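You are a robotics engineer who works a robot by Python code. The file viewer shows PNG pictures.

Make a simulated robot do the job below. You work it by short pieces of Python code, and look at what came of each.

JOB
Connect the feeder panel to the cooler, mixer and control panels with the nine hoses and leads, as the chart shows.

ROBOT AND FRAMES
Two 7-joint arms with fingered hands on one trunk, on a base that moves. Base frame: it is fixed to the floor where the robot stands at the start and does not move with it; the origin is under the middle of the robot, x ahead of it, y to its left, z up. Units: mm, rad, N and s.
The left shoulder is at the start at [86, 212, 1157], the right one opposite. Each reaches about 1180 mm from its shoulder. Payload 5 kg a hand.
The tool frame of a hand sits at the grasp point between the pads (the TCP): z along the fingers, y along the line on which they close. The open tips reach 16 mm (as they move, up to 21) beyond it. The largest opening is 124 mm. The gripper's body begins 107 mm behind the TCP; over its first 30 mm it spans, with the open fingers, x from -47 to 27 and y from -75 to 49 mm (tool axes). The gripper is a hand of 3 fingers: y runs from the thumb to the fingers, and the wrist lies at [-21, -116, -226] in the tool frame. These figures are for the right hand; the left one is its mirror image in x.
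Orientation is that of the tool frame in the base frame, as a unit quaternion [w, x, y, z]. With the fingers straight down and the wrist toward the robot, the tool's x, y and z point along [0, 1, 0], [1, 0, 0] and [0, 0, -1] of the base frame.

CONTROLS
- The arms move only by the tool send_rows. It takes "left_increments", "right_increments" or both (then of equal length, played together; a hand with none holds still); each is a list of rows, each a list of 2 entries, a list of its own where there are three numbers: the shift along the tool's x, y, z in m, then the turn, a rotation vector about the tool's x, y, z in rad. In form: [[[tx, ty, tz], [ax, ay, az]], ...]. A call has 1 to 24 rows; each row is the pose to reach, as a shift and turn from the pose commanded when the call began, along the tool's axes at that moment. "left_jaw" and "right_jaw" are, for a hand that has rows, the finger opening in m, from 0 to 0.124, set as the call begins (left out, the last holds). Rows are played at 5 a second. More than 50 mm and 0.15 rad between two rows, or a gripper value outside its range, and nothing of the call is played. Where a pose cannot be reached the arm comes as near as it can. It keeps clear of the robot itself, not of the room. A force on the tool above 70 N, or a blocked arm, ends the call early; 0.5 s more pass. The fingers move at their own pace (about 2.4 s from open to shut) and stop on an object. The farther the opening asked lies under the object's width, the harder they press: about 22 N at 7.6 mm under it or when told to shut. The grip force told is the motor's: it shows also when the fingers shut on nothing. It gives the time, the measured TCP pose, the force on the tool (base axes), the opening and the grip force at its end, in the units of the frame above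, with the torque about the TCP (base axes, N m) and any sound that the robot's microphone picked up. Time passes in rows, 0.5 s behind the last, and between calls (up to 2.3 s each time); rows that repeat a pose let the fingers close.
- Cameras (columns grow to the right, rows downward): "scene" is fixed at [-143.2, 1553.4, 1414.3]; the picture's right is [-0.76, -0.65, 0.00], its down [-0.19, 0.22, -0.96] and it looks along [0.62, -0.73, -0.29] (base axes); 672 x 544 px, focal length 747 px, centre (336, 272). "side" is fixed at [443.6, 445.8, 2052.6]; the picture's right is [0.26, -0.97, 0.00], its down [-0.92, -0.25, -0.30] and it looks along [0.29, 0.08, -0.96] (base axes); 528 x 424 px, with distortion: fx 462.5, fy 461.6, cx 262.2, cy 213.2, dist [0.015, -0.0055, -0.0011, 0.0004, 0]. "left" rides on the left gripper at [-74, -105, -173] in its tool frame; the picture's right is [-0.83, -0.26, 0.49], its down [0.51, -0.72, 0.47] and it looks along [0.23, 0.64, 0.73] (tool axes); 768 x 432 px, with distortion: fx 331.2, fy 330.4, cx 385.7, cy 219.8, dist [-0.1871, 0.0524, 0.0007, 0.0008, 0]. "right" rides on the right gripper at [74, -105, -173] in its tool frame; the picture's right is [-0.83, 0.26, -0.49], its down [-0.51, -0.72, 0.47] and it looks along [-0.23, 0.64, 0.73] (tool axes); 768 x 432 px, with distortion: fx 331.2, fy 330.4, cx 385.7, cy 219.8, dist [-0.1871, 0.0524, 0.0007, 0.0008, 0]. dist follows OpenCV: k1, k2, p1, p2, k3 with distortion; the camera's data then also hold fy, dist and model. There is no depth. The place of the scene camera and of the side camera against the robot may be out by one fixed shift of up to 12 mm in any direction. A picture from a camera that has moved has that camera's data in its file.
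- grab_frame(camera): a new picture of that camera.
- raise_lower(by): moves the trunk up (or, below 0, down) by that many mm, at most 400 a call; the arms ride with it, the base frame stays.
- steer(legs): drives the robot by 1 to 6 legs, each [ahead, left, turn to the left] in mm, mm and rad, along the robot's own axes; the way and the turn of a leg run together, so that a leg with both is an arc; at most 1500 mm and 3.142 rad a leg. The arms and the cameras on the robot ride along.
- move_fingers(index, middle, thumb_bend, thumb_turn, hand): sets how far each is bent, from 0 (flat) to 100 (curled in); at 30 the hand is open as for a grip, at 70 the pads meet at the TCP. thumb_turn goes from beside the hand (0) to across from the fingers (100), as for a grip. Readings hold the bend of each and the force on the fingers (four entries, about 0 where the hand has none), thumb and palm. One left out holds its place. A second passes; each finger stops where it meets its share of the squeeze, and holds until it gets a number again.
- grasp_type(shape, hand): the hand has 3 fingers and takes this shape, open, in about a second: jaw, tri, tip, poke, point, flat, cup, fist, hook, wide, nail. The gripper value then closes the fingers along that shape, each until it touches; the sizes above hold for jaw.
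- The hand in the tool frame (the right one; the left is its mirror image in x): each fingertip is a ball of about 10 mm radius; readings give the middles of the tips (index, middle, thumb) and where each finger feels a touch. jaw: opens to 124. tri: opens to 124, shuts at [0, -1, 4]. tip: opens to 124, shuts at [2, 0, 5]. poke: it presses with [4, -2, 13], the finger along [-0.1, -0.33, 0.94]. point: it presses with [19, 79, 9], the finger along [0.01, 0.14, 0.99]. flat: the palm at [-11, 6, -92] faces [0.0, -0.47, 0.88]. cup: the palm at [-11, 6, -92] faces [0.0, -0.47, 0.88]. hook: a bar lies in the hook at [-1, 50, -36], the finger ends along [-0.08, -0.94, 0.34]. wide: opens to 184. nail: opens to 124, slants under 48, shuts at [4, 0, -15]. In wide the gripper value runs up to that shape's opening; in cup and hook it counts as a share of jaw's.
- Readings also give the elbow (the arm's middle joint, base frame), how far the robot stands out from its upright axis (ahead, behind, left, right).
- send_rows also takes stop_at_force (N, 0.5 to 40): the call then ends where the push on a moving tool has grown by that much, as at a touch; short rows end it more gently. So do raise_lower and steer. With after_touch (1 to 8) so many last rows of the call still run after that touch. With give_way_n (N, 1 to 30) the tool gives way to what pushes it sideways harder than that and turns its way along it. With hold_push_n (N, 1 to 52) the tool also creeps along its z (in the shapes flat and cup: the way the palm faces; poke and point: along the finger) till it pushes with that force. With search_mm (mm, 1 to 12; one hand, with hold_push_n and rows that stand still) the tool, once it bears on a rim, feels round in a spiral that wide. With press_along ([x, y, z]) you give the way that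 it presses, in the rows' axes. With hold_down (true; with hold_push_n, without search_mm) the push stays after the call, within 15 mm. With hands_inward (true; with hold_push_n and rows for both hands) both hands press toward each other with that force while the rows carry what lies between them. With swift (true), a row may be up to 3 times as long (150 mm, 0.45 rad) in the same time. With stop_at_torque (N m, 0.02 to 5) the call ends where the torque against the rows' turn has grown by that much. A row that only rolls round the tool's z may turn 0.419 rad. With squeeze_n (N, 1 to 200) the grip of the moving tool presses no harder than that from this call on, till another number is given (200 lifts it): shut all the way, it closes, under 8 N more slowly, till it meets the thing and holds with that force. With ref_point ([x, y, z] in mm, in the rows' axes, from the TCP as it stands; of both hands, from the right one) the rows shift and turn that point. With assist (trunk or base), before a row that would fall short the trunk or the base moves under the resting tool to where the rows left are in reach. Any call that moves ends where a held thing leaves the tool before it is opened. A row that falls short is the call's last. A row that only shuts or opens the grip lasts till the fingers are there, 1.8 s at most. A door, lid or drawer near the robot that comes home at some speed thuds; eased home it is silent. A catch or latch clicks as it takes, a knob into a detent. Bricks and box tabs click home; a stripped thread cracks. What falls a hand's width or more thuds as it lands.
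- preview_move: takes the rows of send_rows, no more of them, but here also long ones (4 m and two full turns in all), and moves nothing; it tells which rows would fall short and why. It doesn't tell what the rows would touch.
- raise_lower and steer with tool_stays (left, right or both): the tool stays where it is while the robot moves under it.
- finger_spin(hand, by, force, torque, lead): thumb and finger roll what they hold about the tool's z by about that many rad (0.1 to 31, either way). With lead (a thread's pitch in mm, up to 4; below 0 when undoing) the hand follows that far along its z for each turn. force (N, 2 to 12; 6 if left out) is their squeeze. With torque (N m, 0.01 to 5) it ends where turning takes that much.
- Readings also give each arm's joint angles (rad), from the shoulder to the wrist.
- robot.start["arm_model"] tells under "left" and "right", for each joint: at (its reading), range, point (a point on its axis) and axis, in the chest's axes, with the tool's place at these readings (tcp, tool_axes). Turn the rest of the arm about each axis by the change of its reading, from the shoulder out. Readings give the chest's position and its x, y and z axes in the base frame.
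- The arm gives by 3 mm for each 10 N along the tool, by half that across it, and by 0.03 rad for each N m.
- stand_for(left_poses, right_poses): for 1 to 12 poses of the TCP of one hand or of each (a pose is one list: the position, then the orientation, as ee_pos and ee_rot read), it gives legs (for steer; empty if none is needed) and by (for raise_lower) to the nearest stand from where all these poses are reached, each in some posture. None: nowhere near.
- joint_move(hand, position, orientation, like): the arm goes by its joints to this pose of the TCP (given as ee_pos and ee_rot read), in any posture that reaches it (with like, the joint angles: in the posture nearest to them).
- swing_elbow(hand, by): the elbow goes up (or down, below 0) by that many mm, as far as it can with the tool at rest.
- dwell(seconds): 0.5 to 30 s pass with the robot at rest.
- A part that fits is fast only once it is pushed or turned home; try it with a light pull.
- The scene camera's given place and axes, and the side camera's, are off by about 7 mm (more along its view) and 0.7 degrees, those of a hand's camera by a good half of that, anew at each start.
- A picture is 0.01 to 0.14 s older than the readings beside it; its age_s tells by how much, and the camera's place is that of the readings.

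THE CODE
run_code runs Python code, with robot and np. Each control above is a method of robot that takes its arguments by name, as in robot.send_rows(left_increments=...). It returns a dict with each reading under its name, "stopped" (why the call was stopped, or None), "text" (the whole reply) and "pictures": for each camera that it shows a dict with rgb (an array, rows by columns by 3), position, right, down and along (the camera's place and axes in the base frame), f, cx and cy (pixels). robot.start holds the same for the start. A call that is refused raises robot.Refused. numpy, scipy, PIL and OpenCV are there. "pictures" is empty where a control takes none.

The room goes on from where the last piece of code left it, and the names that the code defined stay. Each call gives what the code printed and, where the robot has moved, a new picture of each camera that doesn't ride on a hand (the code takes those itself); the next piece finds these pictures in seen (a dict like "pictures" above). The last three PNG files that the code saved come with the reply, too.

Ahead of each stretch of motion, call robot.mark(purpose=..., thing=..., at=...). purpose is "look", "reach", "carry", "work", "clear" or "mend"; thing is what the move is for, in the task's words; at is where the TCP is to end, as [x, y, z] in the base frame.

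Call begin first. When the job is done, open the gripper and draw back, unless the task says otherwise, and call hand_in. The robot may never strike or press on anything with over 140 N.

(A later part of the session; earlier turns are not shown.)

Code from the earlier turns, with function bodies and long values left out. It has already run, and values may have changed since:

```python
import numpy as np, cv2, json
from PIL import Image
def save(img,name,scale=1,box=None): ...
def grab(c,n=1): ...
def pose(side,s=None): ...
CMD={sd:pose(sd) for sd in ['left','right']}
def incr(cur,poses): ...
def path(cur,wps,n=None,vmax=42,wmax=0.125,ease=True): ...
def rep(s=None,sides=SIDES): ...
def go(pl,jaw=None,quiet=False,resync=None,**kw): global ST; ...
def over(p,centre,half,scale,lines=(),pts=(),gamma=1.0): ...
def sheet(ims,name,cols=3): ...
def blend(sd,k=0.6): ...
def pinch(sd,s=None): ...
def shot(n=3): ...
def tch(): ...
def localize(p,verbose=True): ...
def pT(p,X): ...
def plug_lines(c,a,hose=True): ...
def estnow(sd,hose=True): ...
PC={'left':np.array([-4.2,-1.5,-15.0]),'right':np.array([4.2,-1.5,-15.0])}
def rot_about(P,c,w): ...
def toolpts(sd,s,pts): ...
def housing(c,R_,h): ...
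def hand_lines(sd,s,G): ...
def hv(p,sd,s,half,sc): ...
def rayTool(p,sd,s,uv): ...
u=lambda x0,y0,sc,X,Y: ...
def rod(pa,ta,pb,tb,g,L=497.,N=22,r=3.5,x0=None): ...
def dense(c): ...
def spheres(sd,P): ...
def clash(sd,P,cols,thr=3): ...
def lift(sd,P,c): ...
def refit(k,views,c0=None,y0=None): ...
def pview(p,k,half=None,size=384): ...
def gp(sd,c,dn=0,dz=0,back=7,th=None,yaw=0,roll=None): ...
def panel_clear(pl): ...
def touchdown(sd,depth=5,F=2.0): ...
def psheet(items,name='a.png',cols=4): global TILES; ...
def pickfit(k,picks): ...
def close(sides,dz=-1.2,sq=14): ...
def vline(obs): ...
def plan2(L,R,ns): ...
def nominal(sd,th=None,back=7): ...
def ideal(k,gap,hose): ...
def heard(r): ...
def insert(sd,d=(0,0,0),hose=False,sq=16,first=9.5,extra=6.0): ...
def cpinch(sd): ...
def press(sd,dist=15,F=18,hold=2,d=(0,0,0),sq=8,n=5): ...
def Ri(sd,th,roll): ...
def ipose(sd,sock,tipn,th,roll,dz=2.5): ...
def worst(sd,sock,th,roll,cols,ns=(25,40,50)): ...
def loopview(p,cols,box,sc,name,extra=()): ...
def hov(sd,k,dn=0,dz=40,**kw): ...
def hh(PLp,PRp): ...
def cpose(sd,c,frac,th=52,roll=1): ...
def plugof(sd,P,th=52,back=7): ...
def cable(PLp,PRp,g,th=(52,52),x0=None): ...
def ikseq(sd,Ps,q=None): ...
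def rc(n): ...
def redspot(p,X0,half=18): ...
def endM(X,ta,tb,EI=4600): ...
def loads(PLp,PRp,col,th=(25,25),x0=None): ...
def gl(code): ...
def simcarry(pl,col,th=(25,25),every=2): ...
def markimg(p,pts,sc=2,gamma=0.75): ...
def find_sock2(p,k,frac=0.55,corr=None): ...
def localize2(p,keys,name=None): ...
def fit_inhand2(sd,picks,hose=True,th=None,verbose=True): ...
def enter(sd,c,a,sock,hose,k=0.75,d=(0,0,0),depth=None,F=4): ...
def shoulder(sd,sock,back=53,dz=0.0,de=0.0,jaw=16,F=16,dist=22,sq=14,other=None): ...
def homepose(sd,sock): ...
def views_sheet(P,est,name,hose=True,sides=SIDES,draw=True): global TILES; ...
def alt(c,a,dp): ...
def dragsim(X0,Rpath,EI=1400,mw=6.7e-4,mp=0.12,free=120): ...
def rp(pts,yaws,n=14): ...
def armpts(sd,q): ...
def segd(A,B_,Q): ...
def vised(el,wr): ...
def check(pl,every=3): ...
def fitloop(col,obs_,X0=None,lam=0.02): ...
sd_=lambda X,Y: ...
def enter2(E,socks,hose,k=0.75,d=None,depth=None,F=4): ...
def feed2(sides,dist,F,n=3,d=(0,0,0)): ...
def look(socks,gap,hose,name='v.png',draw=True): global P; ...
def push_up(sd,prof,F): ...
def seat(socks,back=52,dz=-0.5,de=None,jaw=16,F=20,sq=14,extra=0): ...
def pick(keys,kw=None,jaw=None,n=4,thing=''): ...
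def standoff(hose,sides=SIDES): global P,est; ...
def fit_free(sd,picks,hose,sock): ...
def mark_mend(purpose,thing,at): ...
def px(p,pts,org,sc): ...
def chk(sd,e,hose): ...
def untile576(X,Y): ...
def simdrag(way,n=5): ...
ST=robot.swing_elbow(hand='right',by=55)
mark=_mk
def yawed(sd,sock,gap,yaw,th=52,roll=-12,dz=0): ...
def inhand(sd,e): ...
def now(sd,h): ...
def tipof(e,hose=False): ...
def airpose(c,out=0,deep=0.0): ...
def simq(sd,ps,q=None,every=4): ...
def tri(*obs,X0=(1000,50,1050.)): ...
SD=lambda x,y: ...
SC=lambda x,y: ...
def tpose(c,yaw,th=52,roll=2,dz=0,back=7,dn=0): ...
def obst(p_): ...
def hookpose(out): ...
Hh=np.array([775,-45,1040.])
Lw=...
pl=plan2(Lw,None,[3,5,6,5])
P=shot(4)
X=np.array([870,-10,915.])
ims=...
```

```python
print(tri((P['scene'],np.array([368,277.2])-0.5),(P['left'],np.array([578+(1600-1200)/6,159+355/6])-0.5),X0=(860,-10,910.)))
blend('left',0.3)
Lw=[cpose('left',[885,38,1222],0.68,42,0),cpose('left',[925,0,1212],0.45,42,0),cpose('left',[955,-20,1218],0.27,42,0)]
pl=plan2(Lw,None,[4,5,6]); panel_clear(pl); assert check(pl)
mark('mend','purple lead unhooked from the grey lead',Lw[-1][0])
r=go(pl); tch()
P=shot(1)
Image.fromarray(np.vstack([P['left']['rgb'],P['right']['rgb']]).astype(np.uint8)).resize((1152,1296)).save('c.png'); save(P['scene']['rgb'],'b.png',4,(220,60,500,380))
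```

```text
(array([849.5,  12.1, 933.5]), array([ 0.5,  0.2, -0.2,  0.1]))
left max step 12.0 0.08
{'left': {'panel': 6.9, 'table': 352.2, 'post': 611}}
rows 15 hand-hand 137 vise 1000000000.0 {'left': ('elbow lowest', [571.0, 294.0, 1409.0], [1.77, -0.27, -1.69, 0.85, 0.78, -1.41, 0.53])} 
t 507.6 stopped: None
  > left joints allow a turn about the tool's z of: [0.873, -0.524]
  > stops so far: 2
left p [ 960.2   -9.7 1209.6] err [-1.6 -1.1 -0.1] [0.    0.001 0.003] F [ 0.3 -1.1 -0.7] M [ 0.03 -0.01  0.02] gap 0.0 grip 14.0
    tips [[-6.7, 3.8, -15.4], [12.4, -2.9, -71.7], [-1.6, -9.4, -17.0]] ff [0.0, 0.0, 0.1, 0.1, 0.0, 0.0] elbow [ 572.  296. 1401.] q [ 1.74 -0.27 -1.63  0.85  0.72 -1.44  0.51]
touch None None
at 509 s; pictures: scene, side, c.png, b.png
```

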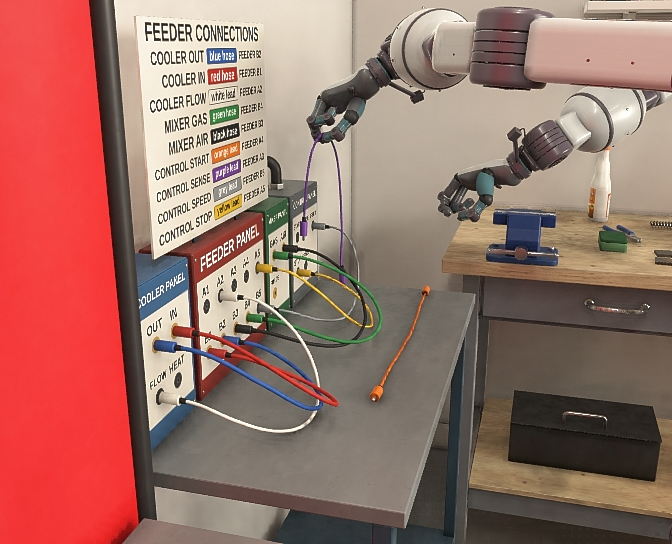

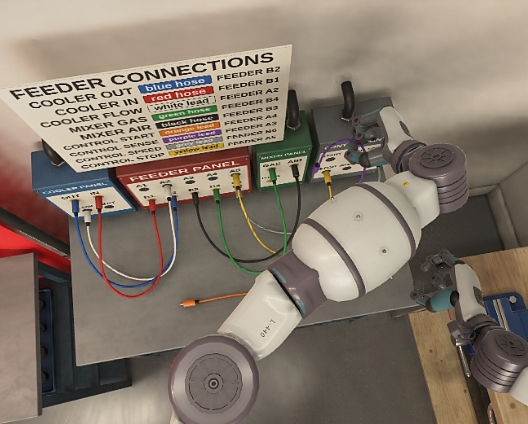

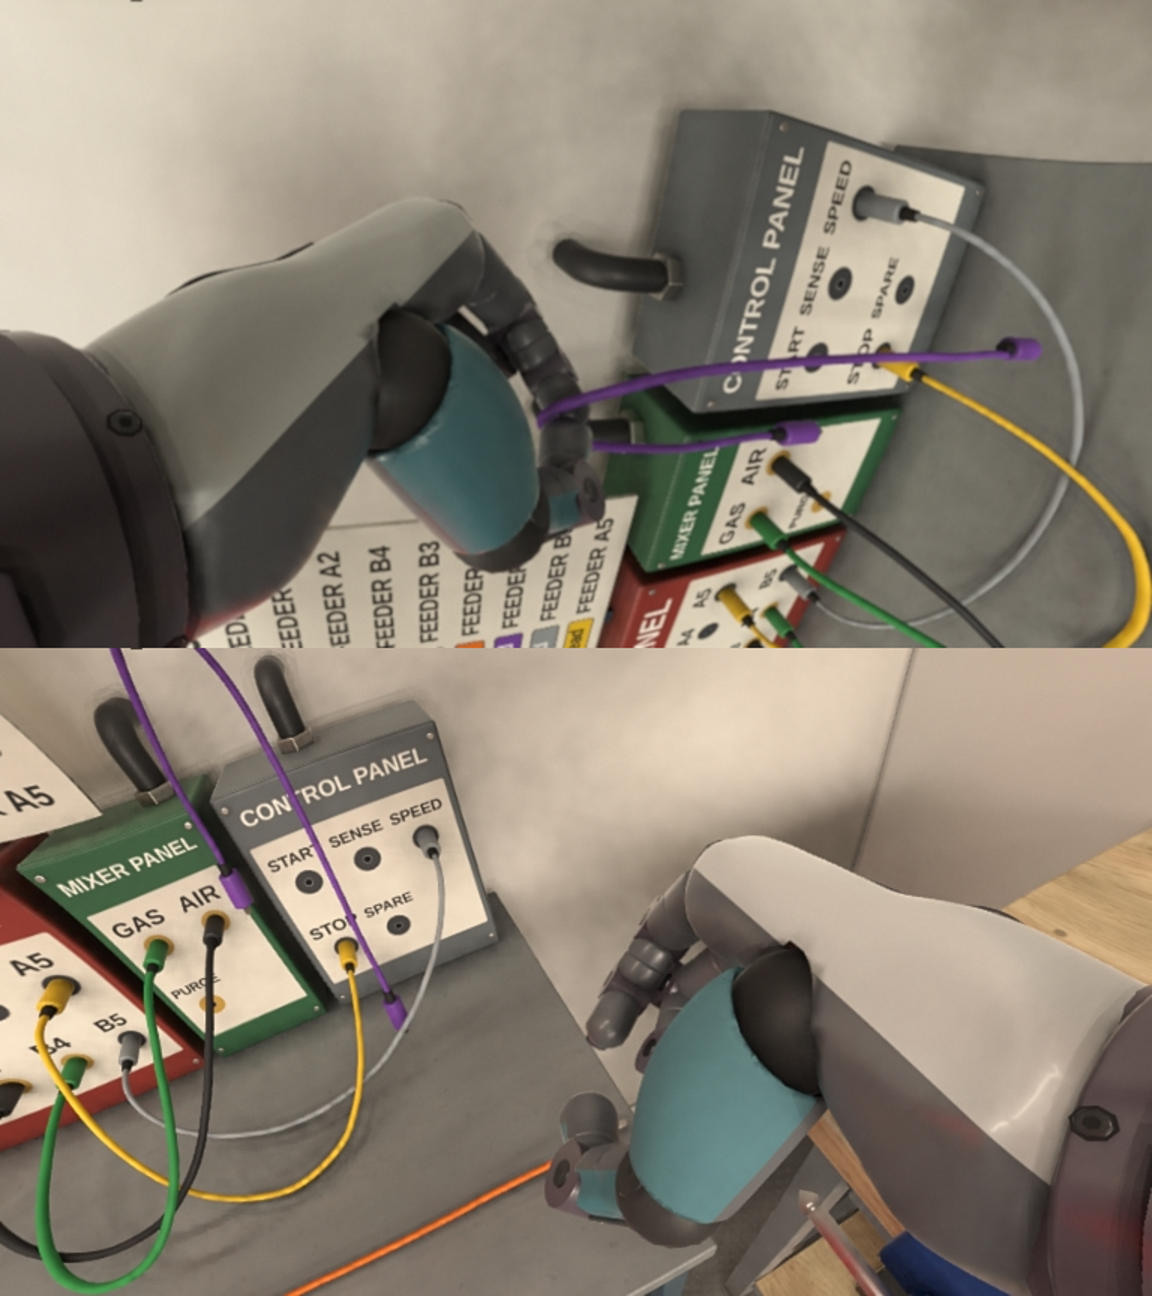

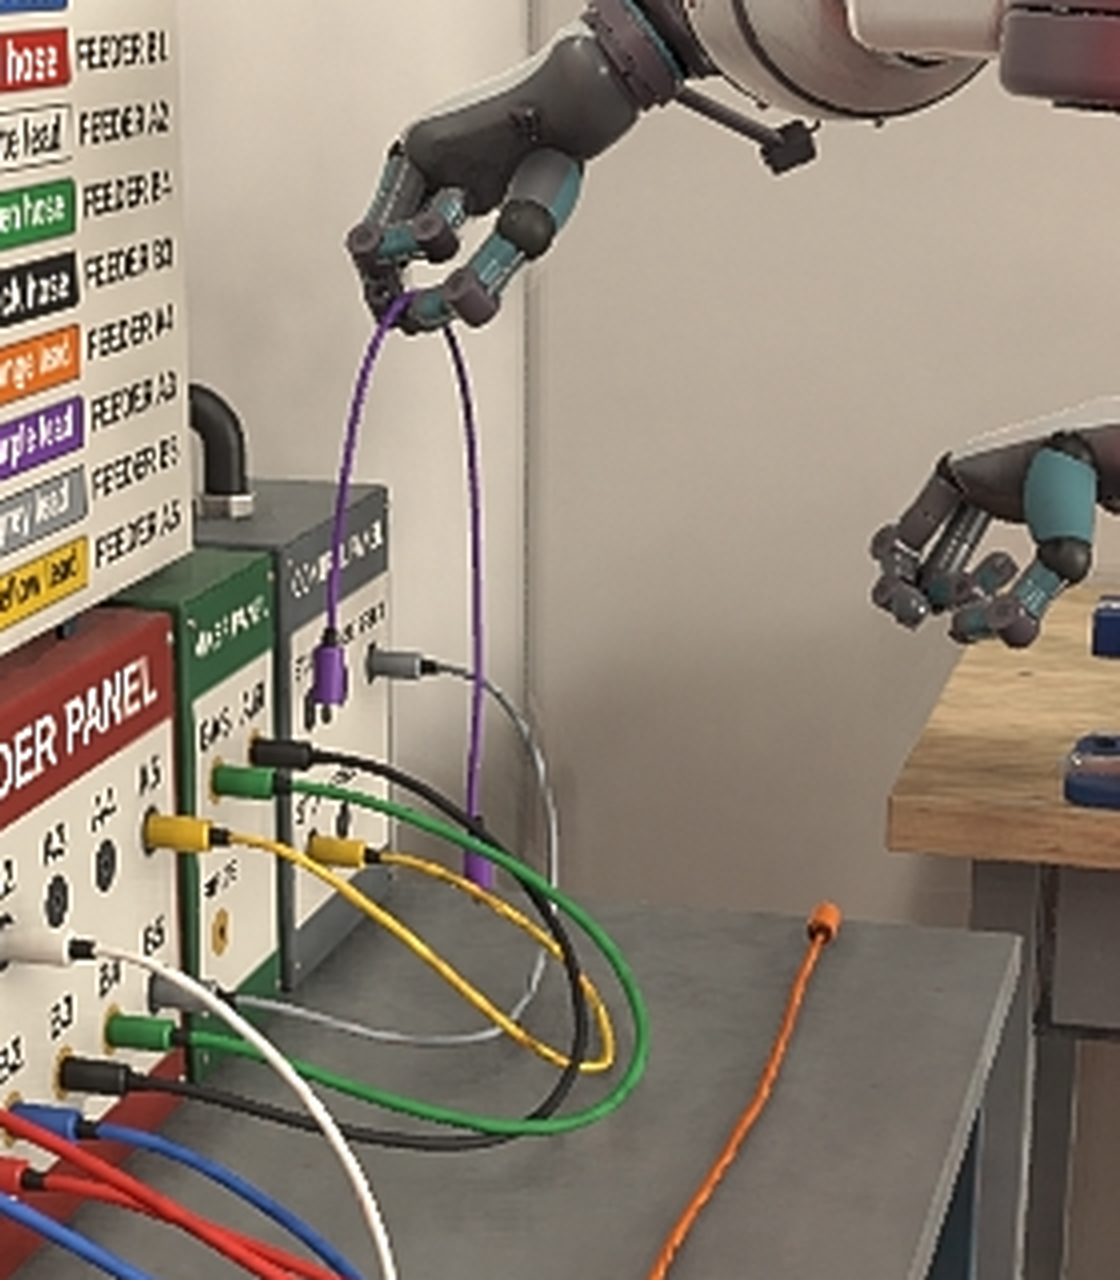

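```python
import inspect
S=shot(3)
save(S['scene']['rgb'],'a.png',2)
save(S['side']['rgb'],'b.png',2.5)
sheet([Image.fromarray(S['left']['rgb']),Image.fromarray(S['right']['rgb'])],'c.png',1)
rep()
```

```text
t 507.6 stopped: None
  > left joints allow a turn about the tool's z of: [0.873, -0.524]
  > stops so far: 2
left p [ 960.2   -9.7 1209.6] err [-1.6 -1.1 -0.1] [0.    0.001 0.003] F [ 0.3 -1.1 -0.7] M [ 0.03 -0.01  0.02] gap 0.0 grip 14.0
    tips [[-6.7, 3.8, -15.4], [12.4, -2.9, -71.7], [-1.6, -9.4, -17.0]] ff [0.0, 0.0, 0.1, 0.1, 0.0, 0.0] elbow [ 572.  296. 1401.] q [ 1.74 -0.27 -1.63  0.85  0.72 -1.44  0.51]
right p [ 694.8 -139.5 1031. ] err [-0.8  0.8 -1.6] [0.004 0.011 0.001] F [-0.2 -0.1 -0.2] M [ 0.01  0.   -0.01] gap 22.8 grip 0.0
    tips [[4.6, 21.6, -14.7], [-12.5, -4.0, -55.6], [3.6, -23.0, -16.8]] ff [0.1, 0.0, 0.1, 0.0, 0.1, 0.1] elbow [ 187. -448. 1362.] q [ 1.54  1.52 -1.87  2.22  0.35 -0.76  2.25]
at 514 s; pictures: a.png, b.png, c.png
```

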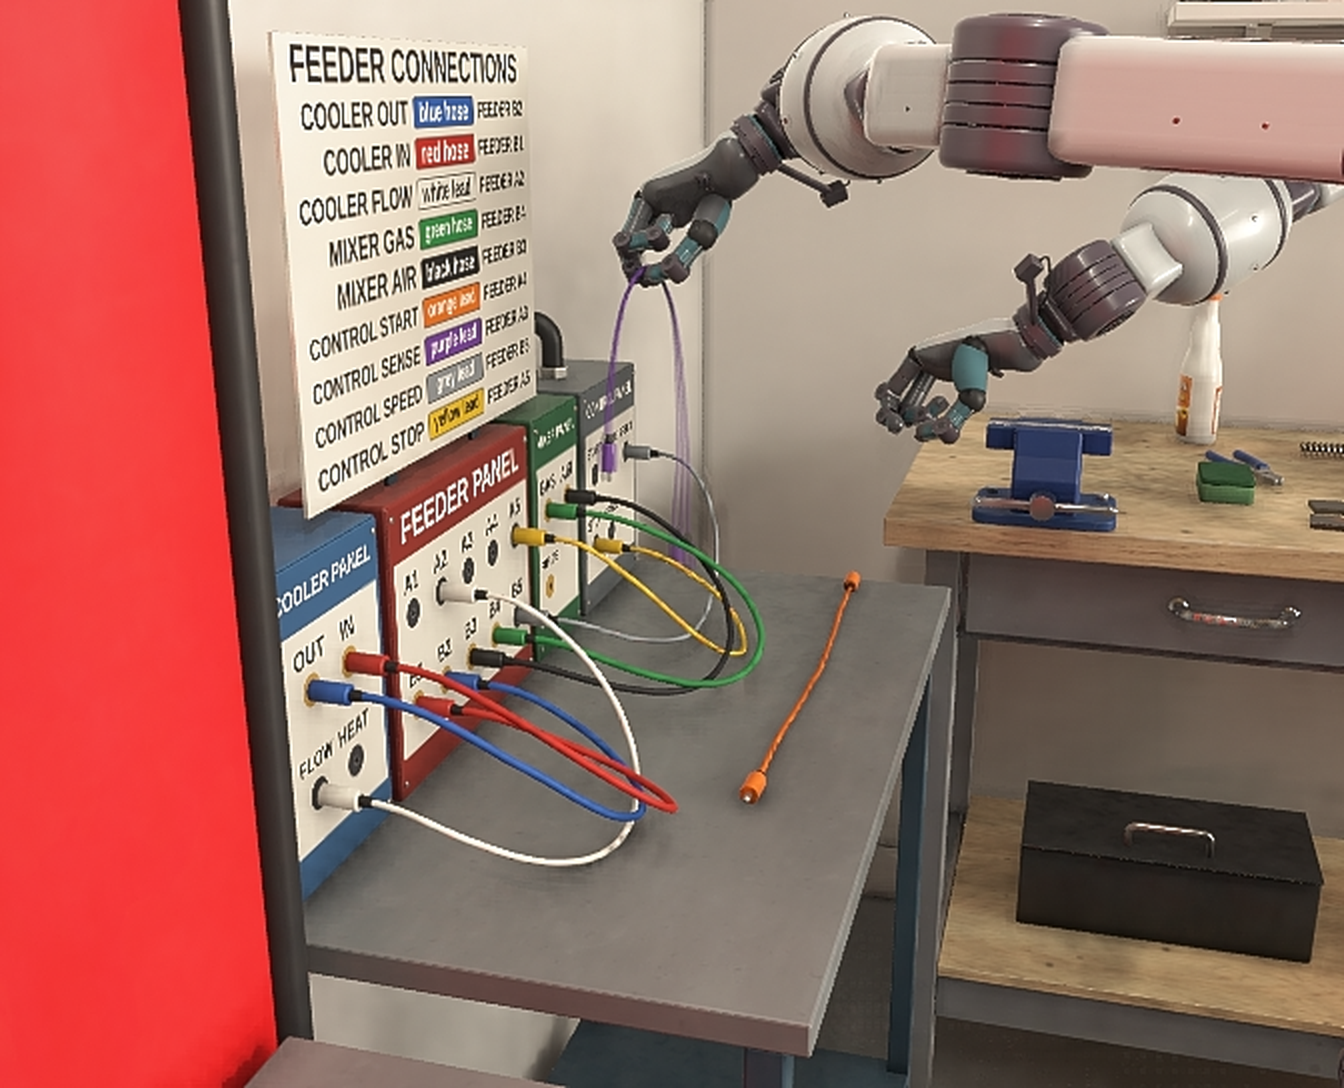

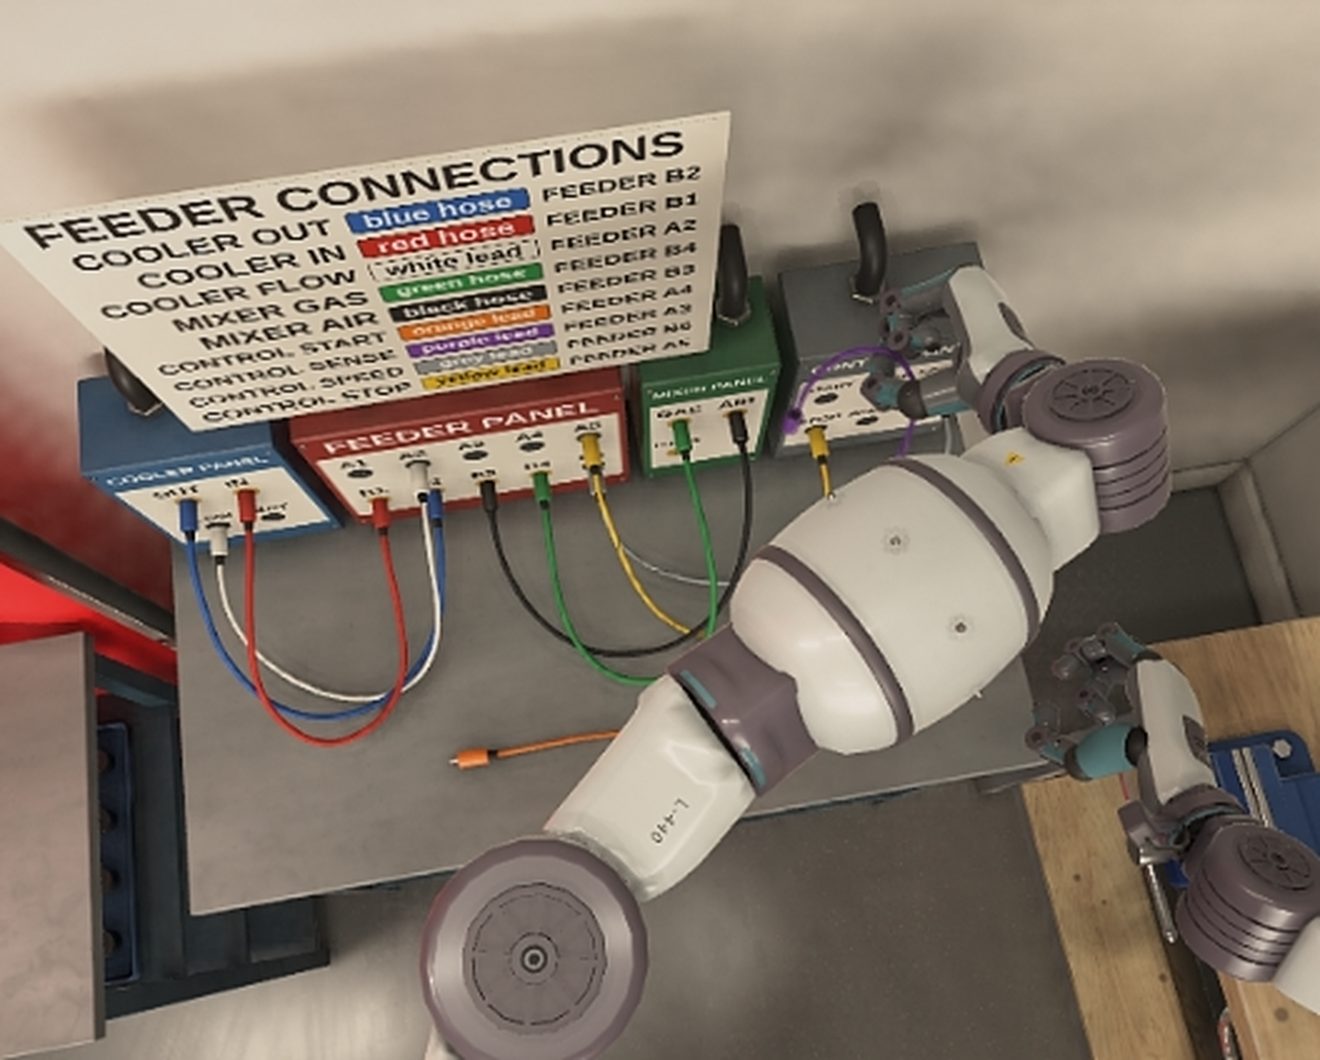

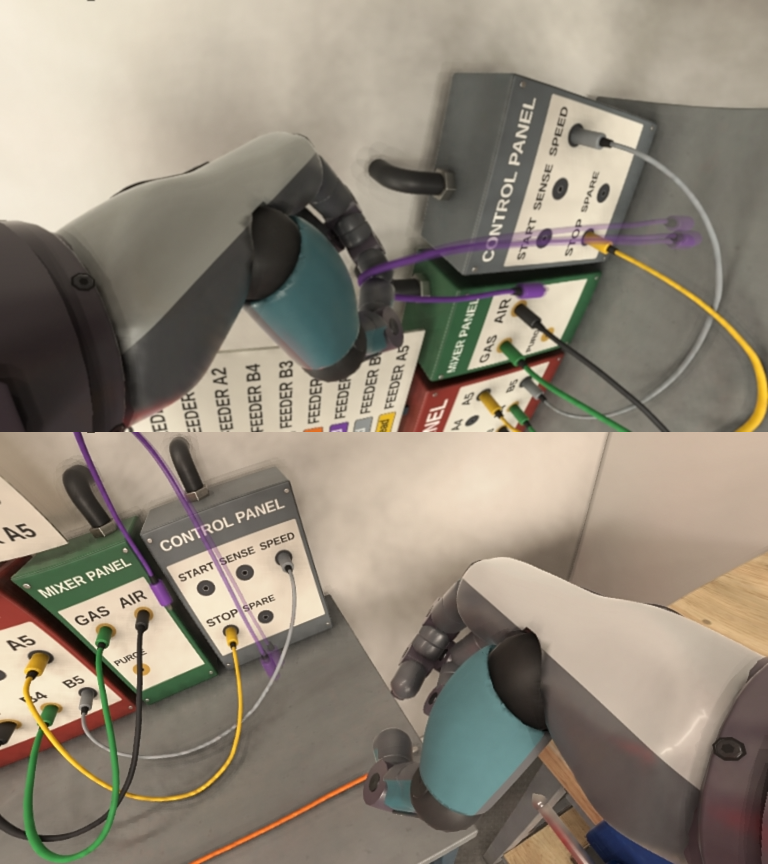

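```python
print(Hh, pinch('left'), CMD['left'][0]+CMD['left'][1]@PC['left'])
R_=airpose([0,0,0])[1]; t=np.radians(52); print('a',R_@np.array([-np.cos(t),0,np.sin(t)]),'dn',R_@np.array([np.sin(t),0,np.cos(t)]),'y',R_[:,1],'z',R_[:,2])
def smooth(u): return u*u*(3-2*u)
n=22; c0=CMD['left']; ps=[]
for i in range(1,n+1):
    u=i/n; up=smooth(min(1,i/9))*135; h=smooth(np.clip((i-6)/16,0,1))
    ps.append((c0[0]+[-135*h,0,up],c0[1]))
pl={'left':ps}; print(check(pl))
r=robot.preview_move(left_increments=incr(CMD['left'],ps)); print(r['text'][:600])
```

```text
[ 775.  -45. 1040.] [ 953.438  -21.088 1217.94 ] [ 955.  -20. 1218.]
a [ 0.  0. -1.] dn [0.649 0.76  0.   ] y [ 0.76  -0.649  0.   ] z [ 0.4    0.468 -0.788]
rows 22 hand-hand 181 vise 1000000000.0 {'left': ('elbow lowest', [572.0, 295.0, 1400.0], [1.91, -0.16, -1.51, 1.28, 0.83, -1.76, 0.62])} 
True
every row is in reach
left fingertips at the last pose, as now bent (base frame): [[759.0, 320.0, 1351.0], [753.0, 296.0, 1405.0], [746.0, 322.0, 1356.0]]
at 517 s; pictures: scene, side
```

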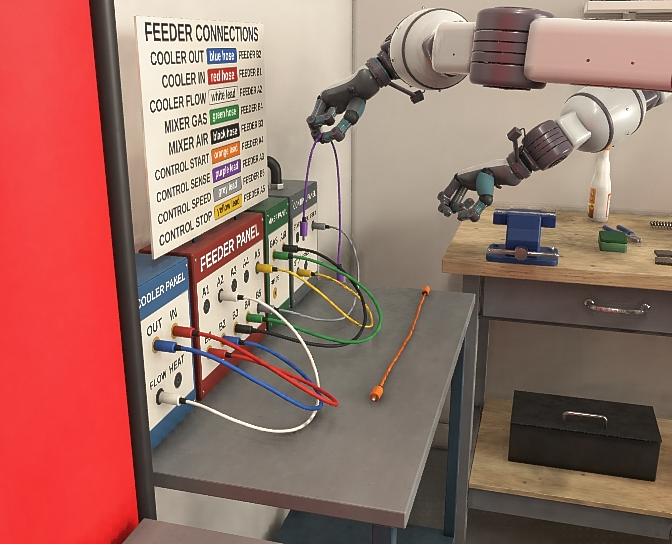

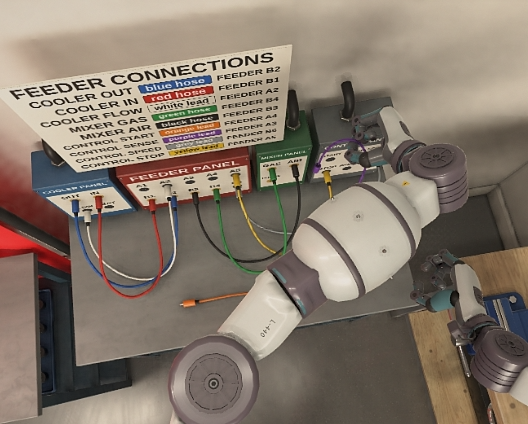

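```python
n=22; c0=CMD['left']; ps=[]
for i in range(1,n+1):
    u=i/n; up=smooth(min(1,i/9))*135; h=smooth(np.clip((i-6)/16,0,1))
    ps.append((c0[0]+[-143*h,15*h,up],c0[1]))
pl={'left':ps}; assert check(pl)
mark('carry','purple lead',ps[-1][0])
go(pl)
S=shot(1)
save(S['scene']['rgb'],'a.png',2)
sheet([Image.fromarray(S['left']['rgb']),Image.fromarray(S['right']['rgb'])],'c.png',1)
```

```text
rows 22 hand-hand 178 vise 1000000000.0 {'left': ('elbow lowest', [572.0, 295.0, 1400.0], [1.91, -0.12, -1.5, 1.35, 0.84, -1.78, 0.64])} 
t 521.8 stopped: None
  > left joints allow a turn about the tool's z of: [1.745, -1.047]
  > stops so far: 2
left p [ 817.8    4.2 1344.8] err [-0.9 -2.2  0.1] [ 0.002 -0.005  0.001] F [ 0.3  0.1 -0.4] M [0.02 0.02 0.02] gap 0.0 grip 14.1
    tips [[-6.7, 3.8, -15.4], [12.4, -2.9, -71.7], [-1.6, -9.4, -17.0]] ff [0.1, 0.1, 0.1, 0.0, 0.1, 0.0] elbow [ 575.  366. 1497.] q [ 1.95 -0.12 -1.56  1.34  0.89 -1.75  0.67]
at 523 s; pictures: scene, side, a.png, c.png
```

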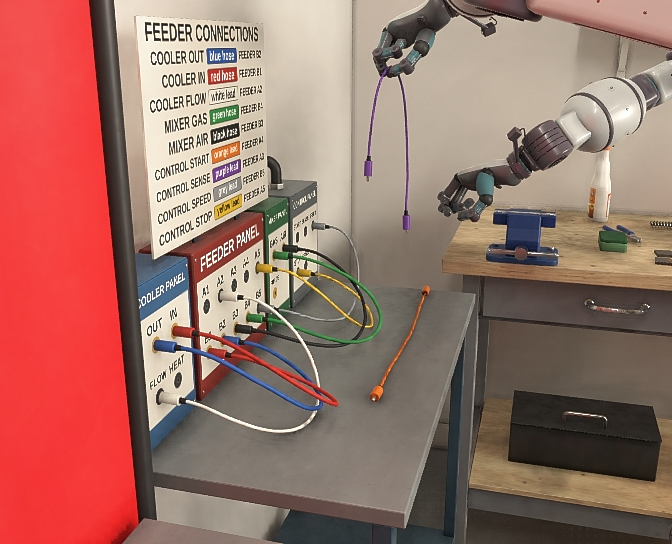

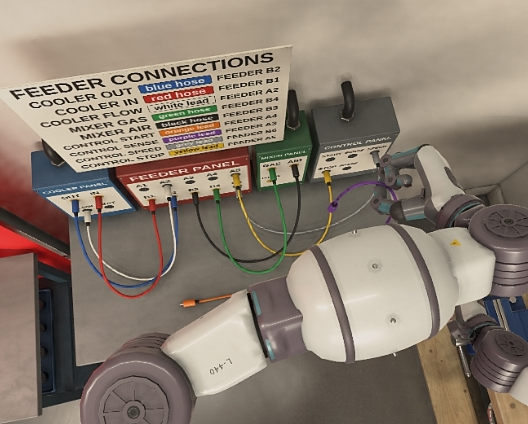

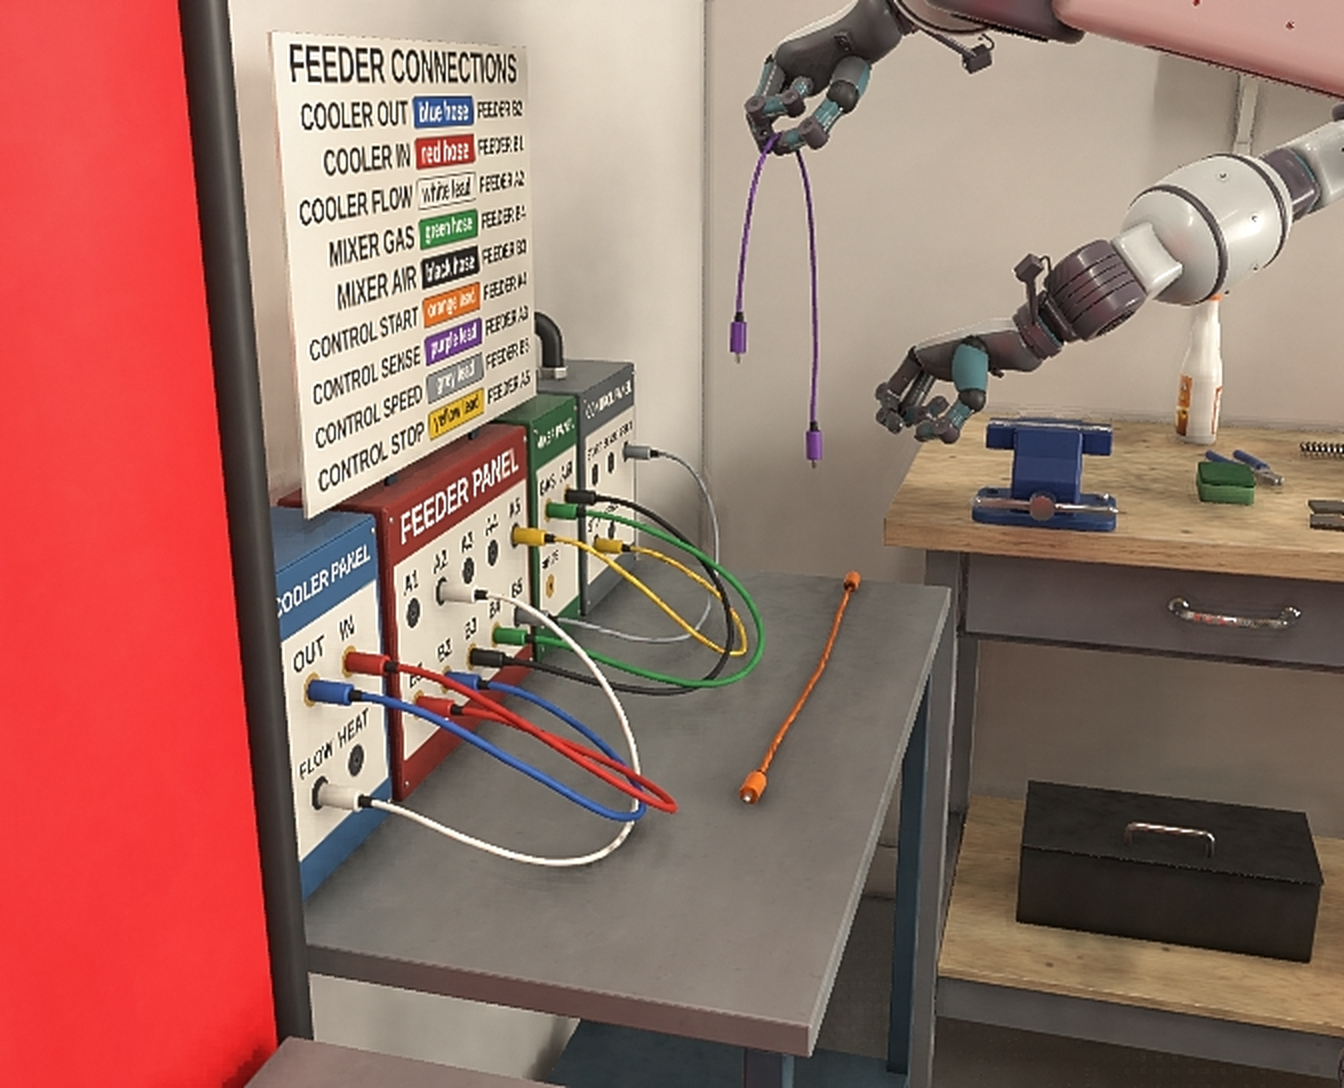

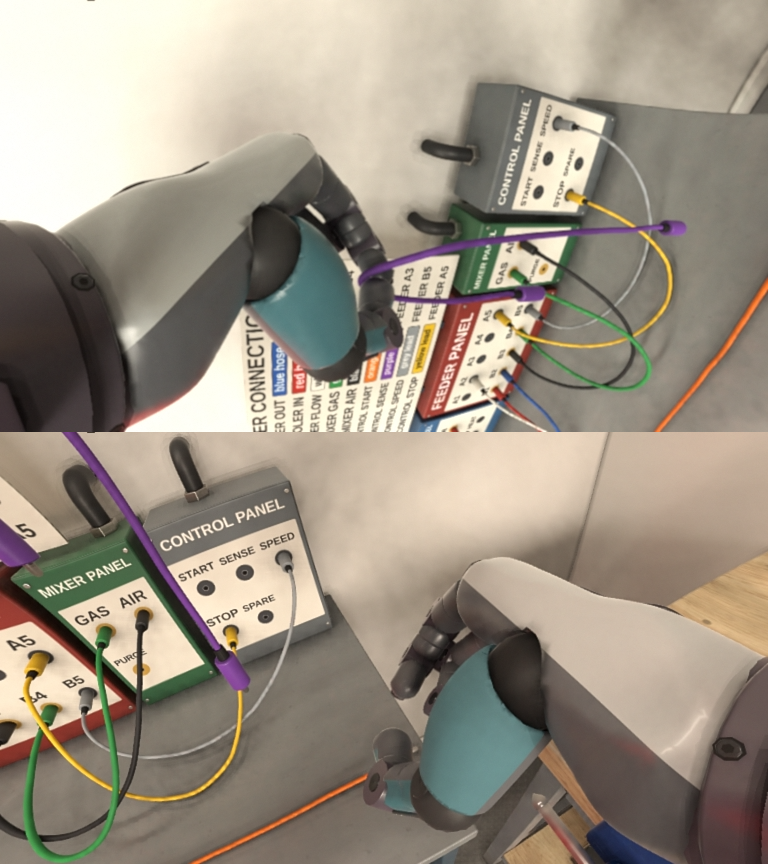

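```python
import cv2
def pblob(p,X,half=30):
    uv=pT(p,np.array(X,float)); x0,y0=int(uv[0])-half,int(uv[1])-half; x0=max(x0,0); y0=max(y0,0)
    a=p['rgb'][y0:y0+2*half,x0:x0+2*half].astype(float); s=np.clip(((a[...,2]-a[...,1])-8)/25,0,1)*((a[...,0]-a[...,1])>5)
    up=cv2.resize(s.astype(np.float32),None,fx=4,fy=4,interpolation=cv2.INTER_LINEAR)>0.5
    dt=cv2.distanceTransform(up.astype(np.uint8),cv2.DIST_L2,5)
    if dt.max()<1: return None
    r=int(dt.max()*0.72); ker=cv2.getStructuringElement(cv2.MORPH_ELLIPSE,(2*r+1,2*r+1)); op=cv2.morphologyEx(up.astype(np.uint8),cv2.MORPH_OPEN,ker)
    n_,lab=cv2.connectedComponents(op); j=lab[np.unravel_index(dt.argmax(),dt.shape)]; ys,xs=np.nonzero(lab==j)
    return np.array([(xs.mean()+0.5)/4-0.5+x0,(ys.mean()+0.5)/4-0.5+y0])
X=np.array([780,-45,1040.])
for i in range(5):
    ps_={c:grab(c) for c in ['scene','right','left']}
    uv={c:pblob(ps_[c],X,{'scene':25,'right':50,'left':40}[c]) for c in ps_}
    print({c:None if v is None else v.round(1) for c,v in uv.items()},tri(*[(ps_[c],uv[c]) for c in uv if uv[c] is not None],X0=X))
```

```text
{'scene': array([404.9, 222.4]), 'right': array([230.9, 241.4]), 'left': array([681. , 226.7])} (array([ 784.8,  -51.5, 1040.9]), array([ 0.3,  0.2,  1.5, -0.9, -0.4,  2.3]))
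{'scene': array([405.3, 222.1]), 'right': array([227.8, 247.9]), 'left': array([680.8, 230.1])} (array([ 783.4,  -47.5, 1038.7]), array([ 0.2,  2. ,  1.3, -2.2,  0.5,  3. ]))
{'scene': array([403. , 221.7]), 'right': array([231.2, 246.5]), 'left': array([684.8, 234.8])} (array([ 781.1,  -48.6, 1039.5]), array([ 3.7,  2. , -0.9,  0.1, -1.1, -1.7]))
{'scene': array([402.9, 222. ]), 'right': array([234.6, 240.1]), 'left': array([684.3, 231.1])} (array([ 782.9,  -52.5, 1041.3]), array([ 3.3,  0.4, -0.9,  1.2, -1.6, -2.3]))
{'scene': array([404.7, 222.4]), 'right': array([231.8, 242.9]), 'left': array([681.9, 227.4])} (array([ 784.3,  -51.4, 1039.9]), array([ 0.7,  0.7,  1.2, -1. , -0.4,  1.9]))
at 530 s; pictures: none, as the robot has not moved
```

```python
U=np.array([783.5,-50.,1040.])
pl={'right':path(CMD['right'],[airpose(U,out=26)],6)}; assert check(pl)
mark('reach','purple lead plug',airpose(U)[0])
go(pl,jaw=30)
for i in range(3):
    ps_={c:grab(c) for c in ['scene','right','left']}
    uv={c:pblob(ps_[c],U,{'scene':25,'right':50,'left':40}[c]) for c in ps_}
    print({c:None if v is None else v.round(1) for c,v in uv.items()},tri(*[(ps_[c],uv[c]) for c in uv if uv[c] is not None],X0=X))
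L_=plug_lines(U,[0,0,-1],False); pr=pose('right'); tp=[pr[0]+pr[1]@np.array(t_) for t_ in ST['right_fingertips']]
sheet([over(ps_['right'],U,80,3,L_,tp,0.8),over(ps_['scene'],U,30,8,L_,tp,0.8),over(ps_['left'],U,48,5,L_,tp,0.8)],'a.png',3)
```

```text
rows 6 hand-hand 154 vise 239 {'right': ('elbow lowest', [298.0, -415.0, 1345.0], [1.55, 1.28, -1.84, 2.12, 0.37, -0.87, 2.34])} 
t 531.3 stopped: None
  > right joints allow a turn about the tool's z of: [1.396, -1.047]
  > stops so far: 2
right p [ 770.4  -65.7 1032.9] err [-1.2  0.5  0.3] [0.004 0.011 0.001] F [ 0.4 -0.1 -0.3] M [ 0.01  0.04 -0.02] gap 28.9 grip 0.0
    tips [[3.8, 25.2, -14.5], [-12.5, -4.0, -55.6], [3.0, -25.0, -15.7]] ff [0.0, 0.0, 0.1, 0.0, 0.0, 0.0] elbow [ 300. -416. 1348.] q [ 1.57  1.27 -1.87  2.12  0.38 -0.87  2.34]
{'scene': array([404.7, 221.9]), 'right': array([358.2, 280.7]), 'left': array([681. , 228.4])} (array([ 784.1,  -51.1, 1038.1]), array([ 0.8,  2.1, -0.1, -1.5,  0.9,  1.2]))
{'scene': array([403.3, 221.8]), 'right': array([354.6, 283.5]), 'left': array([684.1, 232.1])} (array([ 781.8,  -48.6, 1039. ]), array([ 3. ,  2.1,  0.5, -0.6, -1.4,  0.7]))
{'scene': array([403.4, 221.8]), 'right': array([356.8, 277.2]), 'left': array([681.3, 229.4])} (array([ 784.5,  -51.2, 1040.4]), array([ 2. ,  1. ,  0. , -0.2, -0.8, -0.1]))
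at 533 s; pictures: scene, side, a.png
```

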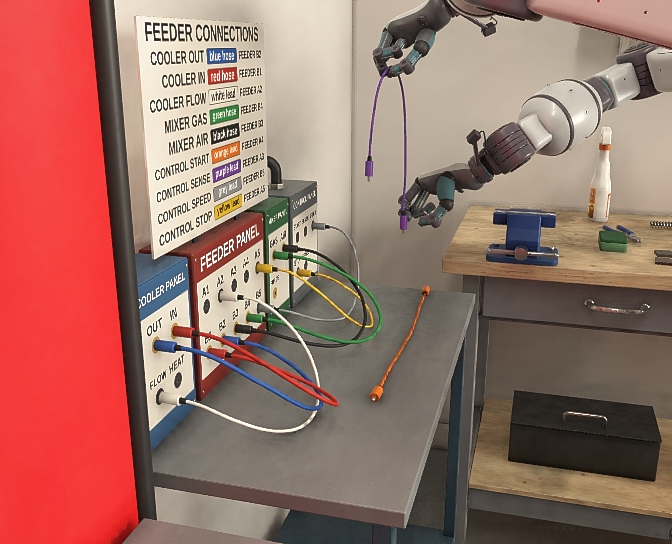

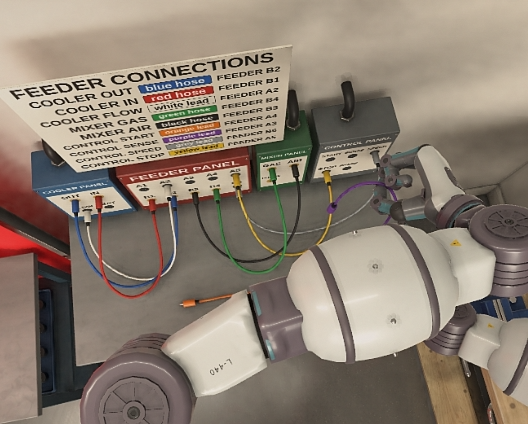

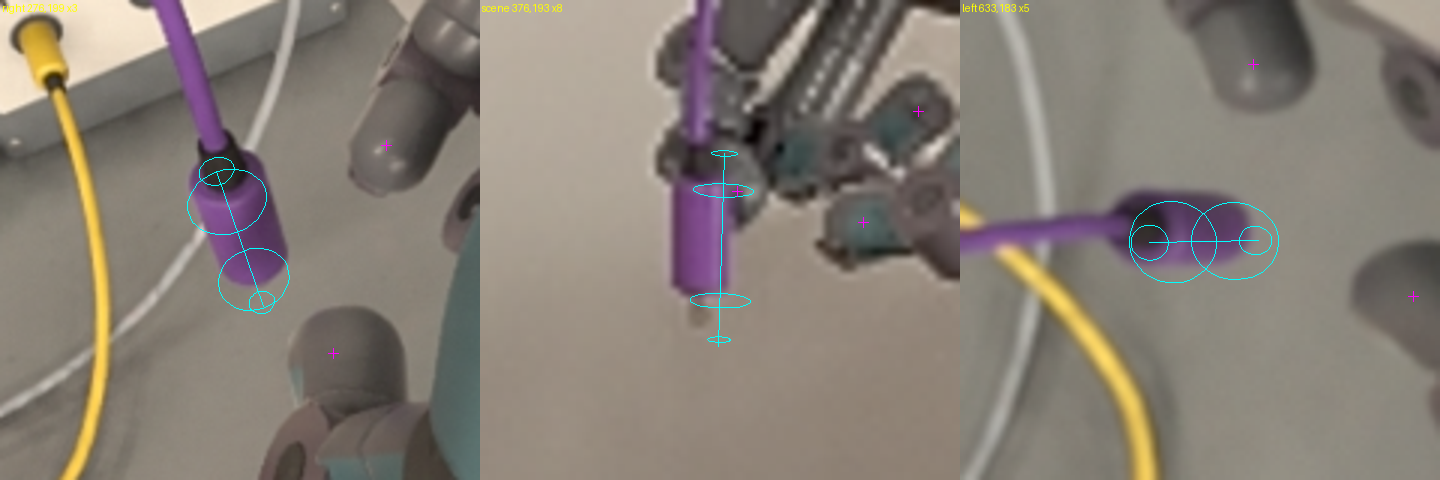

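```python
rec={'left':[], 'right':[], 'scene':[]}
for i in range(10):
    for c in rec:
        p=grab(c); rec[c].append(pblob(p,U,{'scene':25,'right':50,'left':40}[c])); ps_[c]=p
for c in rec:
    a=np.array(rec[c]); print(c,a.mean(0).round(1),a.std(0).round(1),a[-5:].round(1).tolist())
print(tri(*[(ps_[c],np.mean(rec[c],0)) for c in rec],X0=U))
print(tri(*[(ps_[c],np.mean(rec[c],0)) for c in ['left','right']],X0=U))
```

```text
left [681.4 229.3] [0.1 0.1] [[681.4, 229.3], [681.5, 229.3], [681.5, 229.3], [681.4, 229.3], [681.4, 229.3]]
right [356.9 277.2] [0. 0.] [[356.9, 277.2], [356.9, 277.2], [356.9, 277.2], [356.9, 277.1], [356.9, 277.2]]
scene [403.4 221.8] [0. 0.] [[403.4, 221.8], [403.4, 221.8], [403.4, 221.9], [403.4, 221.8], [403.4, 221.8]]
(array([ 784.5,  -51.3, 1040.3]), array([-0.8, -0. ,  0.1, -0.2,  2. ,  1.1]))
(array([ 783.8,  -51.2, 1040.9]), array([-0.3,  0.2,  0.3,  0.1]))
at 533 s; pictures: none, as the robot has not moved
```

```python
U=np.array([782.9,-50.2,1040.9]); er=pose('right')[0]-CMD['right'][0]
tg=airpose(U,deep=0.7); tg=(tg[0]-er,tg[1])
pl={'right':path(CMD['right'],[tg],3)}
go(pl,jaw=24)
ps_={c:grab(c) for c in ['left','right','scene']}
pr=pose('right'); tp=[pr[0]+pr[1]@np.array(t_) for t_ in ST['right_fingertips']]; L_=plug_lines(U,[0,0,-1],False)+[np.array([tp[0],tp[2]])]
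sheet([over(ps_['right'],U,60,4,L_,tp,0.8),over(ps_['scene'],U,30,8,L_,tp,0.8),over(ps_['left'],U,48,5,L_,tp,0.8)],'a.png',3)
print(pinch('right'),(tp[0]+tp[2])/2)
```

```text
t 534.2 stopped: None
  > right joints allow a turn about the tool's z of: [1.396, -1.047]
  > stops so far: 2
right p [ 787.8  -47.  1032.5] err [-0.8  0.7 -0.7] [0.004 0.011 0.001] F [ 0.9 -0.1  0.2] M [-0.02 -0.    0.  ] gap 24.3 grip 0.1
    tips [[5.1, 20.6, -15.0], [-12.9, -3.3, -57.6], [3.0, -24.1, -17.5]] ff [0.0, 0.0, 0.1, 0.0, 0.1, 0.1] elbow [ 326. -405. 1347.] q [ 1.59  1.22 -1.88  2.09  0.39 -0.89  2.36]
[ 782.967  -50.621 1046.948] [ 782.211  -51.137 1047.847]
at 535 s; pictures: scene, side, a.png
```

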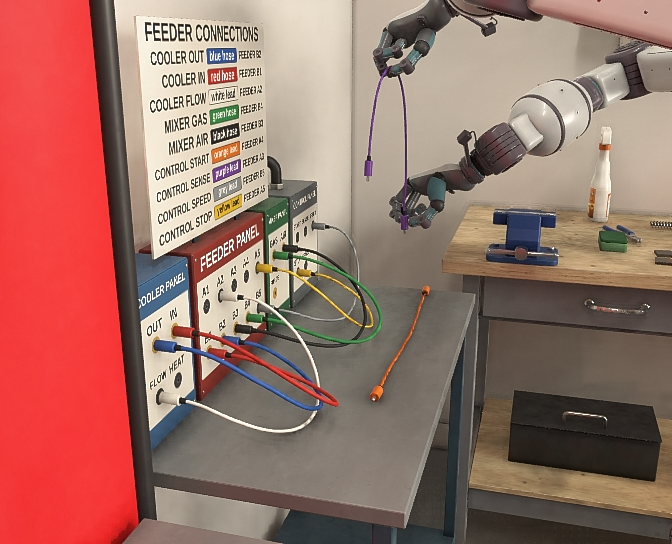

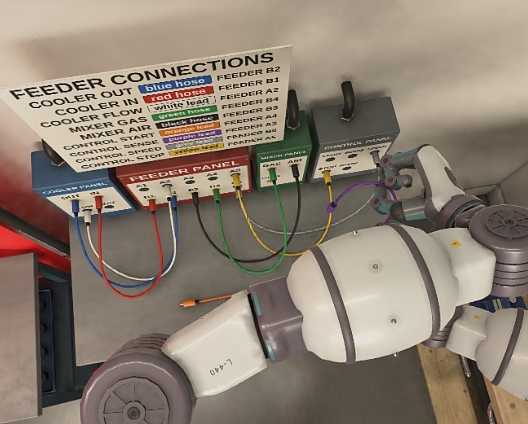

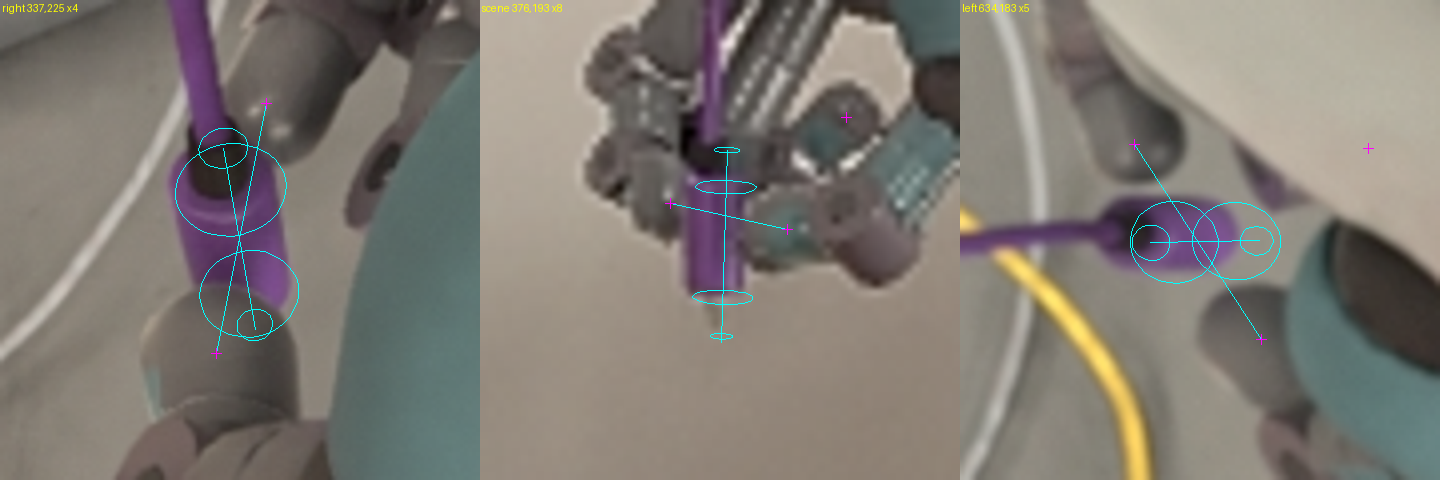

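```python
rec={'left':[], 'right':[]}
for i in range(10):
    for c in rec:
        p=grab(c); rec[c].append(pblob(p,U,{'scene':25,'right':50,'left':40}[c])); ps_[c]=p
for c in rec:
    a=np.array(rec[c]); print(c,a.mean(0).round(1),a.std(0).round(1),a.round(1).tolist(),pT(ps_[c],U).round(1))
ps_['scene']=grab('scene')
sheet([over(ps_['right'],U,60,4,L_,tp,0.8),over(ps_['scene'],U,30,8,L_,tp,0.8),over(ps_['left'],U,48,5,L_,tp,0.8)],'a.png',3)
sheet([Image.fromarray(ps_['left']['rgb']),Image.fromarray(ps_['right']['rgb'])],'c.png',1)
```

```text
left [682.1 230.3] [0. 0.] [[682.1, 230.3], [682.1, 230.3], [682.0, 230.2], [682.1, 230.3], [682.1, 230.3], [682.0, 230.3], [682.1, 230.3], [682.0, 230.2], [682.1, 230.3], [682.1, 230.3]] [682.8 230.7]
right [392.8 283.4] [0. 0.] [[392.8, 283.4], [392.8, 283.4], [392.8, 283.4], [392.8, 283.5], [392.8, 283.4], [392.8, 283.4], [392.8, 283.5], [392.8, 283.5], [392.8, 283.4], [392.7, 283.4]] [396.4 285.5]
at 535 s; pictures: a.png, c.png
```

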